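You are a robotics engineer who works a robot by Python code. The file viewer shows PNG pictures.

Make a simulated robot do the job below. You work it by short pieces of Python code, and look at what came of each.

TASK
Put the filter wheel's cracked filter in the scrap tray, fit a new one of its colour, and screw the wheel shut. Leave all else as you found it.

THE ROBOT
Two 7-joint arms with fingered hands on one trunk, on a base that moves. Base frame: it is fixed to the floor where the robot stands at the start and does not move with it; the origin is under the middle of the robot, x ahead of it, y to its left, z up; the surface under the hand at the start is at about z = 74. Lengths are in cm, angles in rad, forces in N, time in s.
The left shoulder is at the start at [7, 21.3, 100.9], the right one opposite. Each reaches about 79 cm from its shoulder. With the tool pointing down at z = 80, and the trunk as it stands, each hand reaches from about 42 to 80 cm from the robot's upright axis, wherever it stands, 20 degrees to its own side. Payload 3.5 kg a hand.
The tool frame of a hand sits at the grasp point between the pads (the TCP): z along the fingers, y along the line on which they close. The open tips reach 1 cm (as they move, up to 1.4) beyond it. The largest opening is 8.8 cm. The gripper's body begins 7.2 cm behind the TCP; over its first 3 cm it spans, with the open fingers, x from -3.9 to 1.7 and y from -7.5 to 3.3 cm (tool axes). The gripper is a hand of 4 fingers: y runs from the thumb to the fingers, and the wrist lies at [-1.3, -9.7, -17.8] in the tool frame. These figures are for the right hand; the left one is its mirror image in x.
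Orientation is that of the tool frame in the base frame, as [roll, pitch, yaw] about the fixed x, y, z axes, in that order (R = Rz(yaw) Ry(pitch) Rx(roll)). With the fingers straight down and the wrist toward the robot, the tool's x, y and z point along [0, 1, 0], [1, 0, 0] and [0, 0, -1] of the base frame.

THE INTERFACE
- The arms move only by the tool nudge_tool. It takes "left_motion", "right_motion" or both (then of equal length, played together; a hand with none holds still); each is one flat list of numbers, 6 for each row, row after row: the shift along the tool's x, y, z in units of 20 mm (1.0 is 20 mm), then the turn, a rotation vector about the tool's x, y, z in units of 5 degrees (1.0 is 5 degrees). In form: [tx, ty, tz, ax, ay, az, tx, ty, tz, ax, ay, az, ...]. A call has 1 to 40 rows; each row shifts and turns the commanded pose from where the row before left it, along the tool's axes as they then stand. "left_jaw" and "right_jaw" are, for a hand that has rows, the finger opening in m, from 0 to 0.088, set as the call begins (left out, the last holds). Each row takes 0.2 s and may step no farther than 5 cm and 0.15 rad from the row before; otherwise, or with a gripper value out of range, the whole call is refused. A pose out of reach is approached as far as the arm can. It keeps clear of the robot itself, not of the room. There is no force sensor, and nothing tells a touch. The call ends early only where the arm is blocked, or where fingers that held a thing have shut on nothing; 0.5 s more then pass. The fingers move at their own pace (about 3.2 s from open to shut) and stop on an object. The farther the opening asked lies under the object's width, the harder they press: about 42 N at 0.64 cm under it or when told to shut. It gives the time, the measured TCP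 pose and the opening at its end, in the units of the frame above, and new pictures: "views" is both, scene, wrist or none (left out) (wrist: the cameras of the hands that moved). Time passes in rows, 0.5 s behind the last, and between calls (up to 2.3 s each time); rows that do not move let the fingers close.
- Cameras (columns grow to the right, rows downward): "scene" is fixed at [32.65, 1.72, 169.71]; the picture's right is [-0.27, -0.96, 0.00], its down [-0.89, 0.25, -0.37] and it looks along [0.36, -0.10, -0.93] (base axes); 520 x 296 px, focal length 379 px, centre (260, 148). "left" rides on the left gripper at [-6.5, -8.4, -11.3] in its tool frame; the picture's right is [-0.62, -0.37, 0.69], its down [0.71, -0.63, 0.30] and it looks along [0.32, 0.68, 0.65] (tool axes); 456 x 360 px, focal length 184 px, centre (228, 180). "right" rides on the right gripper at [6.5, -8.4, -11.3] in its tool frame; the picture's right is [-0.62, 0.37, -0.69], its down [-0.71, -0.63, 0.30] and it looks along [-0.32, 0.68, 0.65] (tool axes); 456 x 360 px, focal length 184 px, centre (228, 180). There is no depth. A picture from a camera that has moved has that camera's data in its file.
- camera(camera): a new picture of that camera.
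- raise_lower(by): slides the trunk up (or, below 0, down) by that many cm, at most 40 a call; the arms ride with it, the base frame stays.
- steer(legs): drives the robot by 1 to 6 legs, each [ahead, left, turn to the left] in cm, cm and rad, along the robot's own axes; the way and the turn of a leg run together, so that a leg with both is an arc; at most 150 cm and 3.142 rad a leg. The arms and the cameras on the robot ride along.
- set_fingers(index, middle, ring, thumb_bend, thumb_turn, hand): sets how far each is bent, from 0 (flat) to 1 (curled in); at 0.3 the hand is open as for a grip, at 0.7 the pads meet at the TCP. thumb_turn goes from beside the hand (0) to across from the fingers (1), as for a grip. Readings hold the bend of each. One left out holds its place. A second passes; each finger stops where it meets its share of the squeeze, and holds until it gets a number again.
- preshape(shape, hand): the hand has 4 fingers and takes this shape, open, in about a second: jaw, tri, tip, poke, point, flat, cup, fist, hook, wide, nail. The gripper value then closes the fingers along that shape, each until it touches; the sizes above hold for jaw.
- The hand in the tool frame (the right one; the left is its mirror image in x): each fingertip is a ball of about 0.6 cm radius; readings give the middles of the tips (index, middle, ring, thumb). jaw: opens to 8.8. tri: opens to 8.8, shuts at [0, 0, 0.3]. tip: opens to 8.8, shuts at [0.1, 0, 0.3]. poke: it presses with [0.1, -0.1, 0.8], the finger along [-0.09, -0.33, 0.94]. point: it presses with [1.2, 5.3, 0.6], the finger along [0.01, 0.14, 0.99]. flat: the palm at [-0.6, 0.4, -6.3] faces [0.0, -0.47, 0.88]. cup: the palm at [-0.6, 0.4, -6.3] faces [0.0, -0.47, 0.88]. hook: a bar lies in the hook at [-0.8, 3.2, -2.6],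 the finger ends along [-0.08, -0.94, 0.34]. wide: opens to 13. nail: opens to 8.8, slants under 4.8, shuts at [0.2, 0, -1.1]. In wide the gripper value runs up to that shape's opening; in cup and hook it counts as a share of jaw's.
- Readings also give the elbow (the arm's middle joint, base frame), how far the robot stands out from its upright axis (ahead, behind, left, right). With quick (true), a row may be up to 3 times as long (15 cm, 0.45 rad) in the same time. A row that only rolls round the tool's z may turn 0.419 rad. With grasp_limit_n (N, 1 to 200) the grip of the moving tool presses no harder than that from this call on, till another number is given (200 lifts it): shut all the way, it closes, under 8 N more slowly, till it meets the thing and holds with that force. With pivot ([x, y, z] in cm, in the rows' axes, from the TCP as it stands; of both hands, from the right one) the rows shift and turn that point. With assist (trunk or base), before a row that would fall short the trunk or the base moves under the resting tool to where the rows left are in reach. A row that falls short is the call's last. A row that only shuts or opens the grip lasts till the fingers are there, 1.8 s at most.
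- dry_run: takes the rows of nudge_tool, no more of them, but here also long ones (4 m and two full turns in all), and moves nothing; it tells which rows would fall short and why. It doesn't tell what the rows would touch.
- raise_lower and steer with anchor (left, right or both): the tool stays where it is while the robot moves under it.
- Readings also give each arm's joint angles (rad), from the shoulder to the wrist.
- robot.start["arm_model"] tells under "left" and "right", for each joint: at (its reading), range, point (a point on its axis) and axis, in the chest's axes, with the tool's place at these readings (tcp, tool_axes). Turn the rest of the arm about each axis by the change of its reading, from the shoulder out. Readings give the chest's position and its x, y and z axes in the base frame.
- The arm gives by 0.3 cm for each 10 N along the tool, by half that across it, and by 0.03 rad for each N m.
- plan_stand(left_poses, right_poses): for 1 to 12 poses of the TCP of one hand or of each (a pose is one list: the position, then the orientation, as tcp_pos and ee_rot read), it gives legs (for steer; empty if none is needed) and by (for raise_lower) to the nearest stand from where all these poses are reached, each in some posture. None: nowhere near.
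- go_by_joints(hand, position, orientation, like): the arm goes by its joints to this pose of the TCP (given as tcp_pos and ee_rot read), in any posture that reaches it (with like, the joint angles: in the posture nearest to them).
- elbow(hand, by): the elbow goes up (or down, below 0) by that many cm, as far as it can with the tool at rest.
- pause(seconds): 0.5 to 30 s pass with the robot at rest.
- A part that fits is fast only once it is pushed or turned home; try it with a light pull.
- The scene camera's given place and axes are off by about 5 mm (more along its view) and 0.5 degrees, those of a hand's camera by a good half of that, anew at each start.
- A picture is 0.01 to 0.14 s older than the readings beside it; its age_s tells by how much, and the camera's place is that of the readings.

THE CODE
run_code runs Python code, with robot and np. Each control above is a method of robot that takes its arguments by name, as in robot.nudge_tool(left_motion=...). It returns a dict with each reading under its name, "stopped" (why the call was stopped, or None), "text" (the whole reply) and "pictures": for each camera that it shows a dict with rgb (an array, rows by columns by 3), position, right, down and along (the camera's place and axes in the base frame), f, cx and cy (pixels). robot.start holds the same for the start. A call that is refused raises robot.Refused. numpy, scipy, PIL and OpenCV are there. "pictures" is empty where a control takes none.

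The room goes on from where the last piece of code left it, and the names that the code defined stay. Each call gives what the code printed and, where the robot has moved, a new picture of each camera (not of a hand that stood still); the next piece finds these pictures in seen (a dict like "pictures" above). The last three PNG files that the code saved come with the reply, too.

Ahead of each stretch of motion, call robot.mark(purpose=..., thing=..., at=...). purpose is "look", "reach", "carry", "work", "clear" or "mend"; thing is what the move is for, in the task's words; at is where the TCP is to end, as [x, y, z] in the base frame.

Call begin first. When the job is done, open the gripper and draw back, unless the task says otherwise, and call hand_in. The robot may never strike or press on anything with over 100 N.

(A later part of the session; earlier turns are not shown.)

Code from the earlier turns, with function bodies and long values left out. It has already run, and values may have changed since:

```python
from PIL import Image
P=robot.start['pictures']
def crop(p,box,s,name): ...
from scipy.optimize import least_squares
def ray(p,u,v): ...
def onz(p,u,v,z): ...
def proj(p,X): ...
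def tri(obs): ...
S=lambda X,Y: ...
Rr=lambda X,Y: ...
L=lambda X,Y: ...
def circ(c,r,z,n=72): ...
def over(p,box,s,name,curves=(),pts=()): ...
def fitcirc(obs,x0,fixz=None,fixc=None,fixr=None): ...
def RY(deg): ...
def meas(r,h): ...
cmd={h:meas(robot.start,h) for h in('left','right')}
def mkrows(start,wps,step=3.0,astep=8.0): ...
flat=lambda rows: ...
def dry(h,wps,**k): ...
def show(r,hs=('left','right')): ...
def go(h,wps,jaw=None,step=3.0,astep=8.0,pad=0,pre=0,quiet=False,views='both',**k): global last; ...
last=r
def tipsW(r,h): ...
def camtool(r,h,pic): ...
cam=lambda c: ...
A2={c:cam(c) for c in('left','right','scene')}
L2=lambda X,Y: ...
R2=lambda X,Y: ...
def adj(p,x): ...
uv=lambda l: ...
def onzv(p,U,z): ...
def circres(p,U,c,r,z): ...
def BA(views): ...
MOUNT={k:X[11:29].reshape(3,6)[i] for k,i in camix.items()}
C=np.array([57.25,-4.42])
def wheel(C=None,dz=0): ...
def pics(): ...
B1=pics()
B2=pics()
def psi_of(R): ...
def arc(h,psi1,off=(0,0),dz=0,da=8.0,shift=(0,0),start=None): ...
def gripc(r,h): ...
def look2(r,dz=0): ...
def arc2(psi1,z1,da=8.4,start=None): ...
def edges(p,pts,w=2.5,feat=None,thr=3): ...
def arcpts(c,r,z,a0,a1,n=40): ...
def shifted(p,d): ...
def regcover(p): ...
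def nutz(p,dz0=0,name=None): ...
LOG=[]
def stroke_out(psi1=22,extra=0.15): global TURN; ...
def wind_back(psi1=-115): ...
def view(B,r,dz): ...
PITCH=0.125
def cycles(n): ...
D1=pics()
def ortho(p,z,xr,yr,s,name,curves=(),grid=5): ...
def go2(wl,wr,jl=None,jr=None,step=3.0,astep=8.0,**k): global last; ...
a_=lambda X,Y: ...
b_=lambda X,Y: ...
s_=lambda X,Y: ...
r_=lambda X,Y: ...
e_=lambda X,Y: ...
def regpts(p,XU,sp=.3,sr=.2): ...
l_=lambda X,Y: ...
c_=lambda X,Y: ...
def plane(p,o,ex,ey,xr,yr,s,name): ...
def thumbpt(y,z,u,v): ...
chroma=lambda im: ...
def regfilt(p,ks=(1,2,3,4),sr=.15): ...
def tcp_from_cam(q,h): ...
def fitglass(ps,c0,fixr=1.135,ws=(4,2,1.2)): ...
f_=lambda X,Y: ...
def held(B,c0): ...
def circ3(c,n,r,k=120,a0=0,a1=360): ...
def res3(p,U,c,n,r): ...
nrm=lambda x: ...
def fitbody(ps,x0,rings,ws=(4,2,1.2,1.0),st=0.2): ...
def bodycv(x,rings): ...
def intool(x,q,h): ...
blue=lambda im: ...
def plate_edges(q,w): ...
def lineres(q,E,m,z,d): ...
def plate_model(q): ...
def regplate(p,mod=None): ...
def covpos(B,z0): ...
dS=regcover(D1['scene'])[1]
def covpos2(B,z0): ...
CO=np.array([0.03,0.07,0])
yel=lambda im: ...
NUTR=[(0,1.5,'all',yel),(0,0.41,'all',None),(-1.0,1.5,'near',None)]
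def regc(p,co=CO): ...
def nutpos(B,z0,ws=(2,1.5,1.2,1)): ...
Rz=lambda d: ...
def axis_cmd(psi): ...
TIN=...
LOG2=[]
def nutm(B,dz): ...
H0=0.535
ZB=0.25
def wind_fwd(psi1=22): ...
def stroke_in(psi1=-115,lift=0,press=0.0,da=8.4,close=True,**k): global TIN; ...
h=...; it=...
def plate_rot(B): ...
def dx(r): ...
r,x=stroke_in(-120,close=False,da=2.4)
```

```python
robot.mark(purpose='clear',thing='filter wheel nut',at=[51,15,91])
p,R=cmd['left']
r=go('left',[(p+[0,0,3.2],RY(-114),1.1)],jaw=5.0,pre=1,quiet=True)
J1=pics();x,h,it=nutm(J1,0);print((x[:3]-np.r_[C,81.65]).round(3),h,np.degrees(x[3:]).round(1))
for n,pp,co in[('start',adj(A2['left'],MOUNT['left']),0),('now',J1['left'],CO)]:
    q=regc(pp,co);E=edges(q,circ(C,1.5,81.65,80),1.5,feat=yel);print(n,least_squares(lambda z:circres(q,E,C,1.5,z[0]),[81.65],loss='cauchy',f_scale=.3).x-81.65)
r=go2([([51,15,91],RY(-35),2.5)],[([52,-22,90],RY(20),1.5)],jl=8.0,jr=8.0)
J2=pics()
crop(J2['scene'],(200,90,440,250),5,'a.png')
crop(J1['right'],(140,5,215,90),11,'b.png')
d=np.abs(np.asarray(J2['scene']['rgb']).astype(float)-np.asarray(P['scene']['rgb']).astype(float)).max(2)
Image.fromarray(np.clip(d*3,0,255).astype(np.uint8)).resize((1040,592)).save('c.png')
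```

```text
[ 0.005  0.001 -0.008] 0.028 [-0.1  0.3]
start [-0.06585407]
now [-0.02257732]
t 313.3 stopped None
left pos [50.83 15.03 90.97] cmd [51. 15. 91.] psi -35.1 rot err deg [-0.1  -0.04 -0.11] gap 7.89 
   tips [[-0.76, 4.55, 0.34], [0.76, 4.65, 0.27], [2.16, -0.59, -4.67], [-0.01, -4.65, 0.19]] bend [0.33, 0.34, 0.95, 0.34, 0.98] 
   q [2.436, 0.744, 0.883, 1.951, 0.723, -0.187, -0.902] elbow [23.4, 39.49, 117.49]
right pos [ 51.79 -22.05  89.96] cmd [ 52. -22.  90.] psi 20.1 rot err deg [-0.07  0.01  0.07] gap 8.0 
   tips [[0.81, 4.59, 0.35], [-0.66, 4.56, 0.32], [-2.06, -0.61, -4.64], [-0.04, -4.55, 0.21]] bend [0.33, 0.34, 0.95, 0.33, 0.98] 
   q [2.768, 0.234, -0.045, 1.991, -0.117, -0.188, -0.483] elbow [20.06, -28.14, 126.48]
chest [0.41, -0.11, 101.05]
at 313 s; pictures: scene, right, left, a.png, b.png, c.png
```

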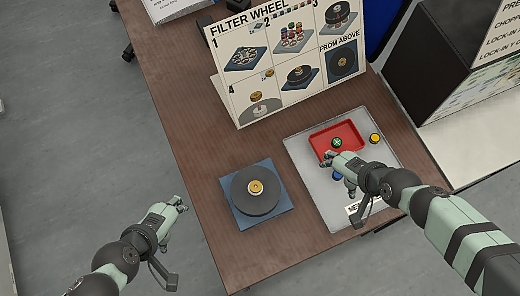

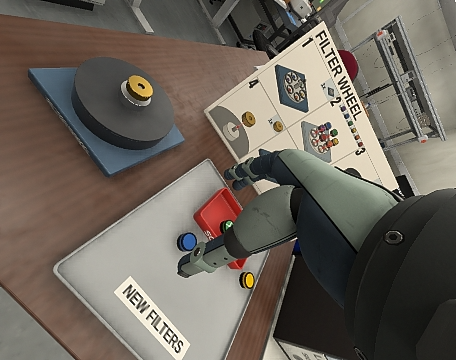

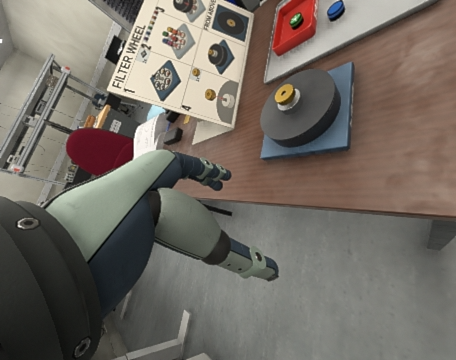

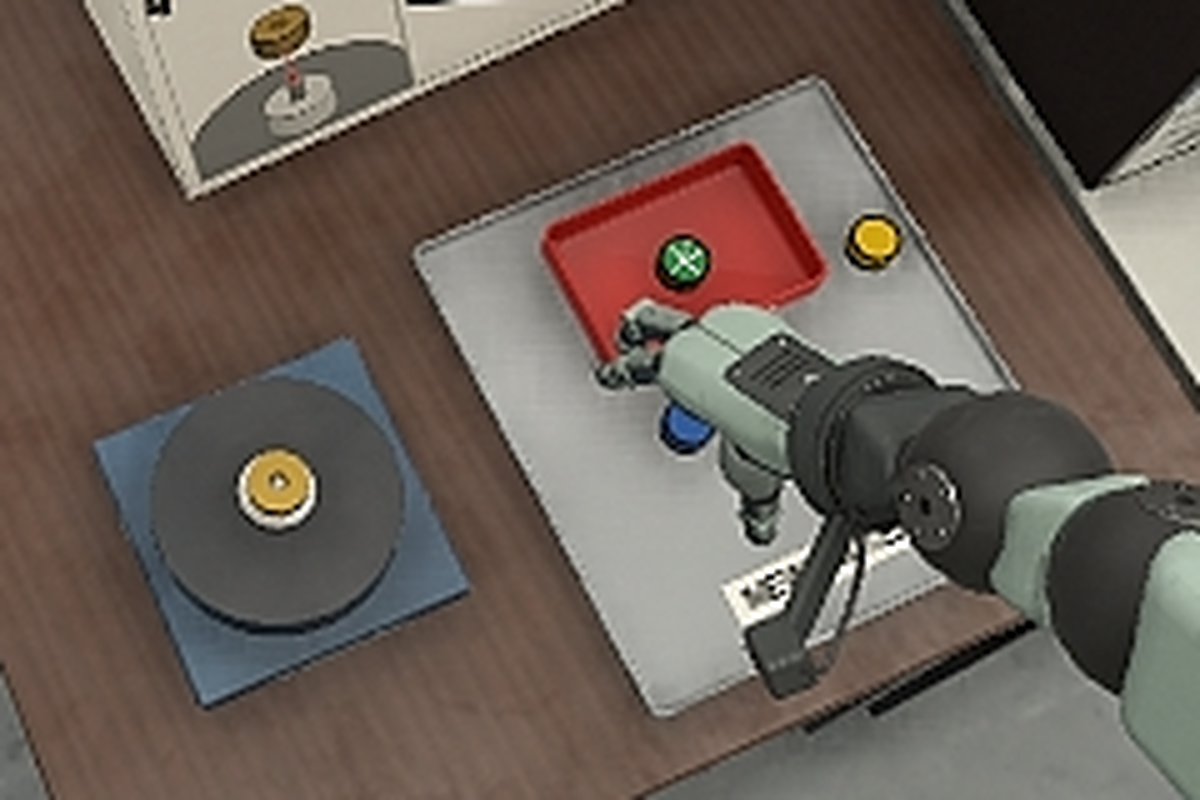

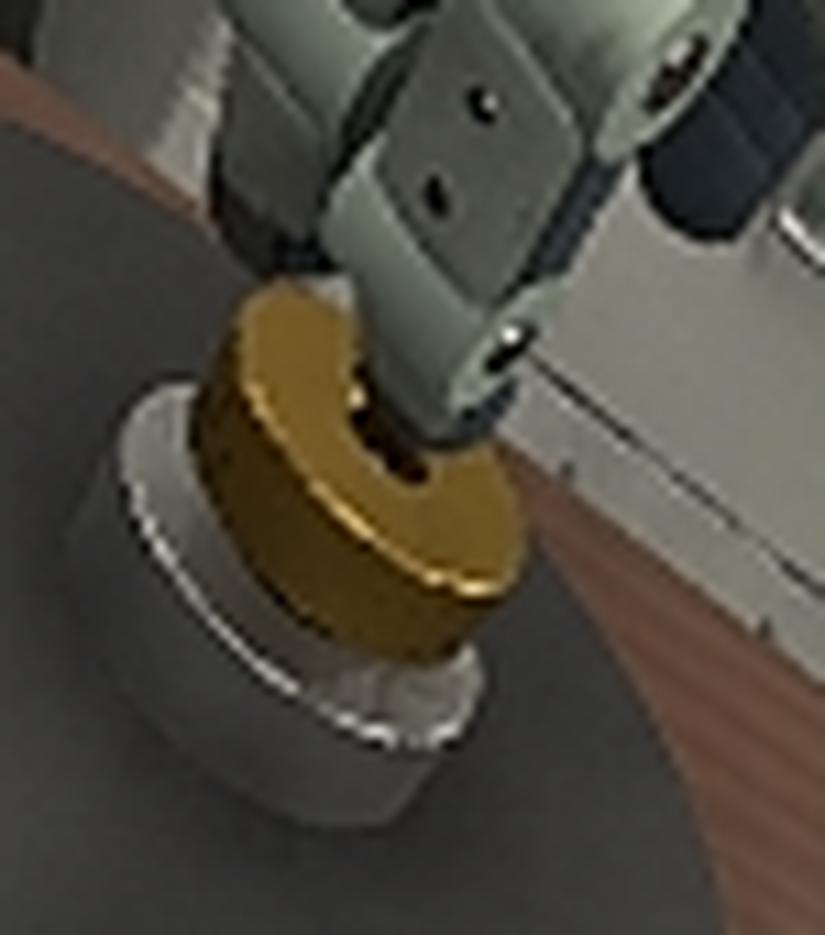

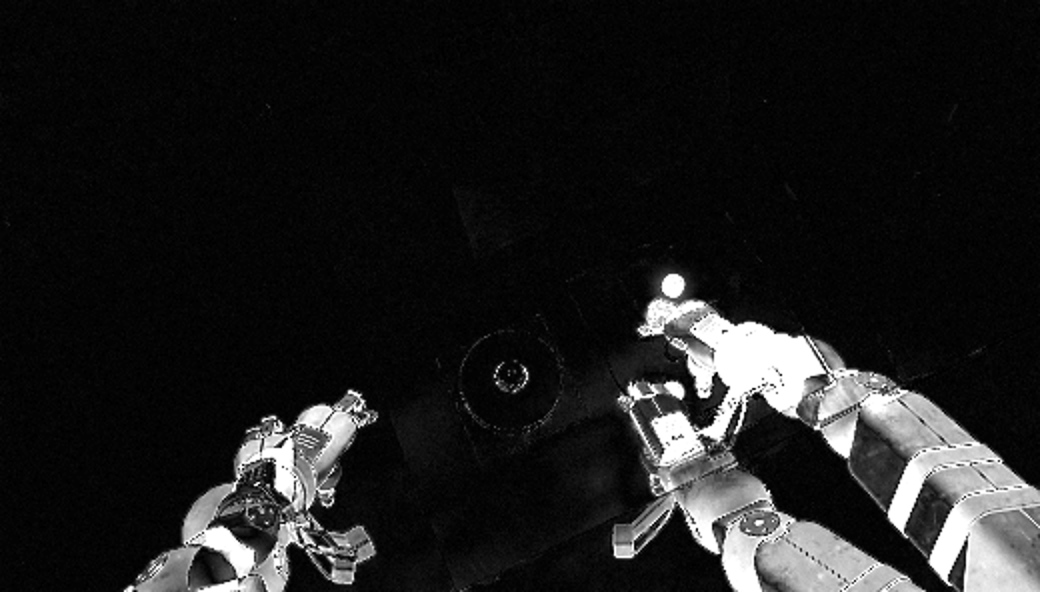

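```python
ims=[]
for B,co in[(B2,0),(LOG2[-2][4],CO),(LOG[1][3],0)]:
    q=regc(B['left'],co);ims.append(ortho(q,81.65,(C[0]-2.2,C[0]+2.2),(C[1]-2,C[1]+4),90,None,grid=0))
W=Image.new('RGB',(ims[0].width,ims[0].height*3))
for i,m in enumerate(ims):W.paste(m,(0,i*ims[0].height))
W.save('a.png');print(LOG[1][:2])
for n,ps,co in[('start',[adj(A2['left'],MOUNT['left']),adj(A2['right'],MOUNT['right']),adj(P['right'],MOUNT['right']),B1['left']],0),('end',[J1['left'],J2['right'],J2['left']],CO)]:
    y=fitbody([regc(p,co) for p in ps],[*C,81.65,0,0],NUTR,ws=(1.5,1.2,1));print(n,(y[:3]-np.r_[C,81.65]).round(3),np.degrees(y[3:]).round(1))
```

```text
(273.0, 'back')
start [-0.003  0.023  0.022] [-1.4  1.1]
end [0.006 0.01  0.007] [-1.2  0.4]
at 313 s; pictures: a.png
```

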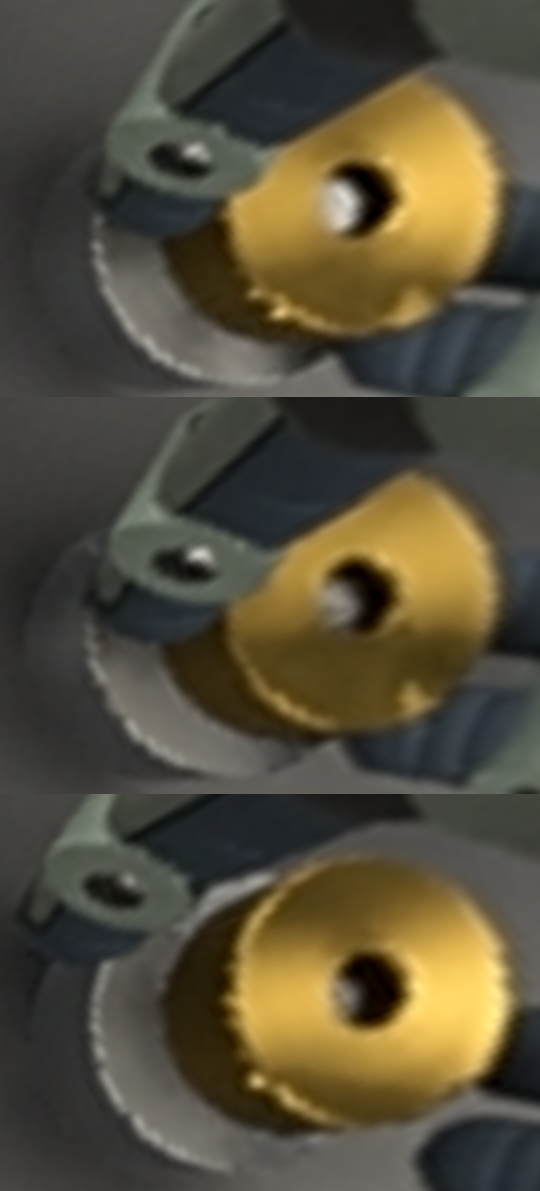

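Request:
hand_in()

```text
Handed in.
```

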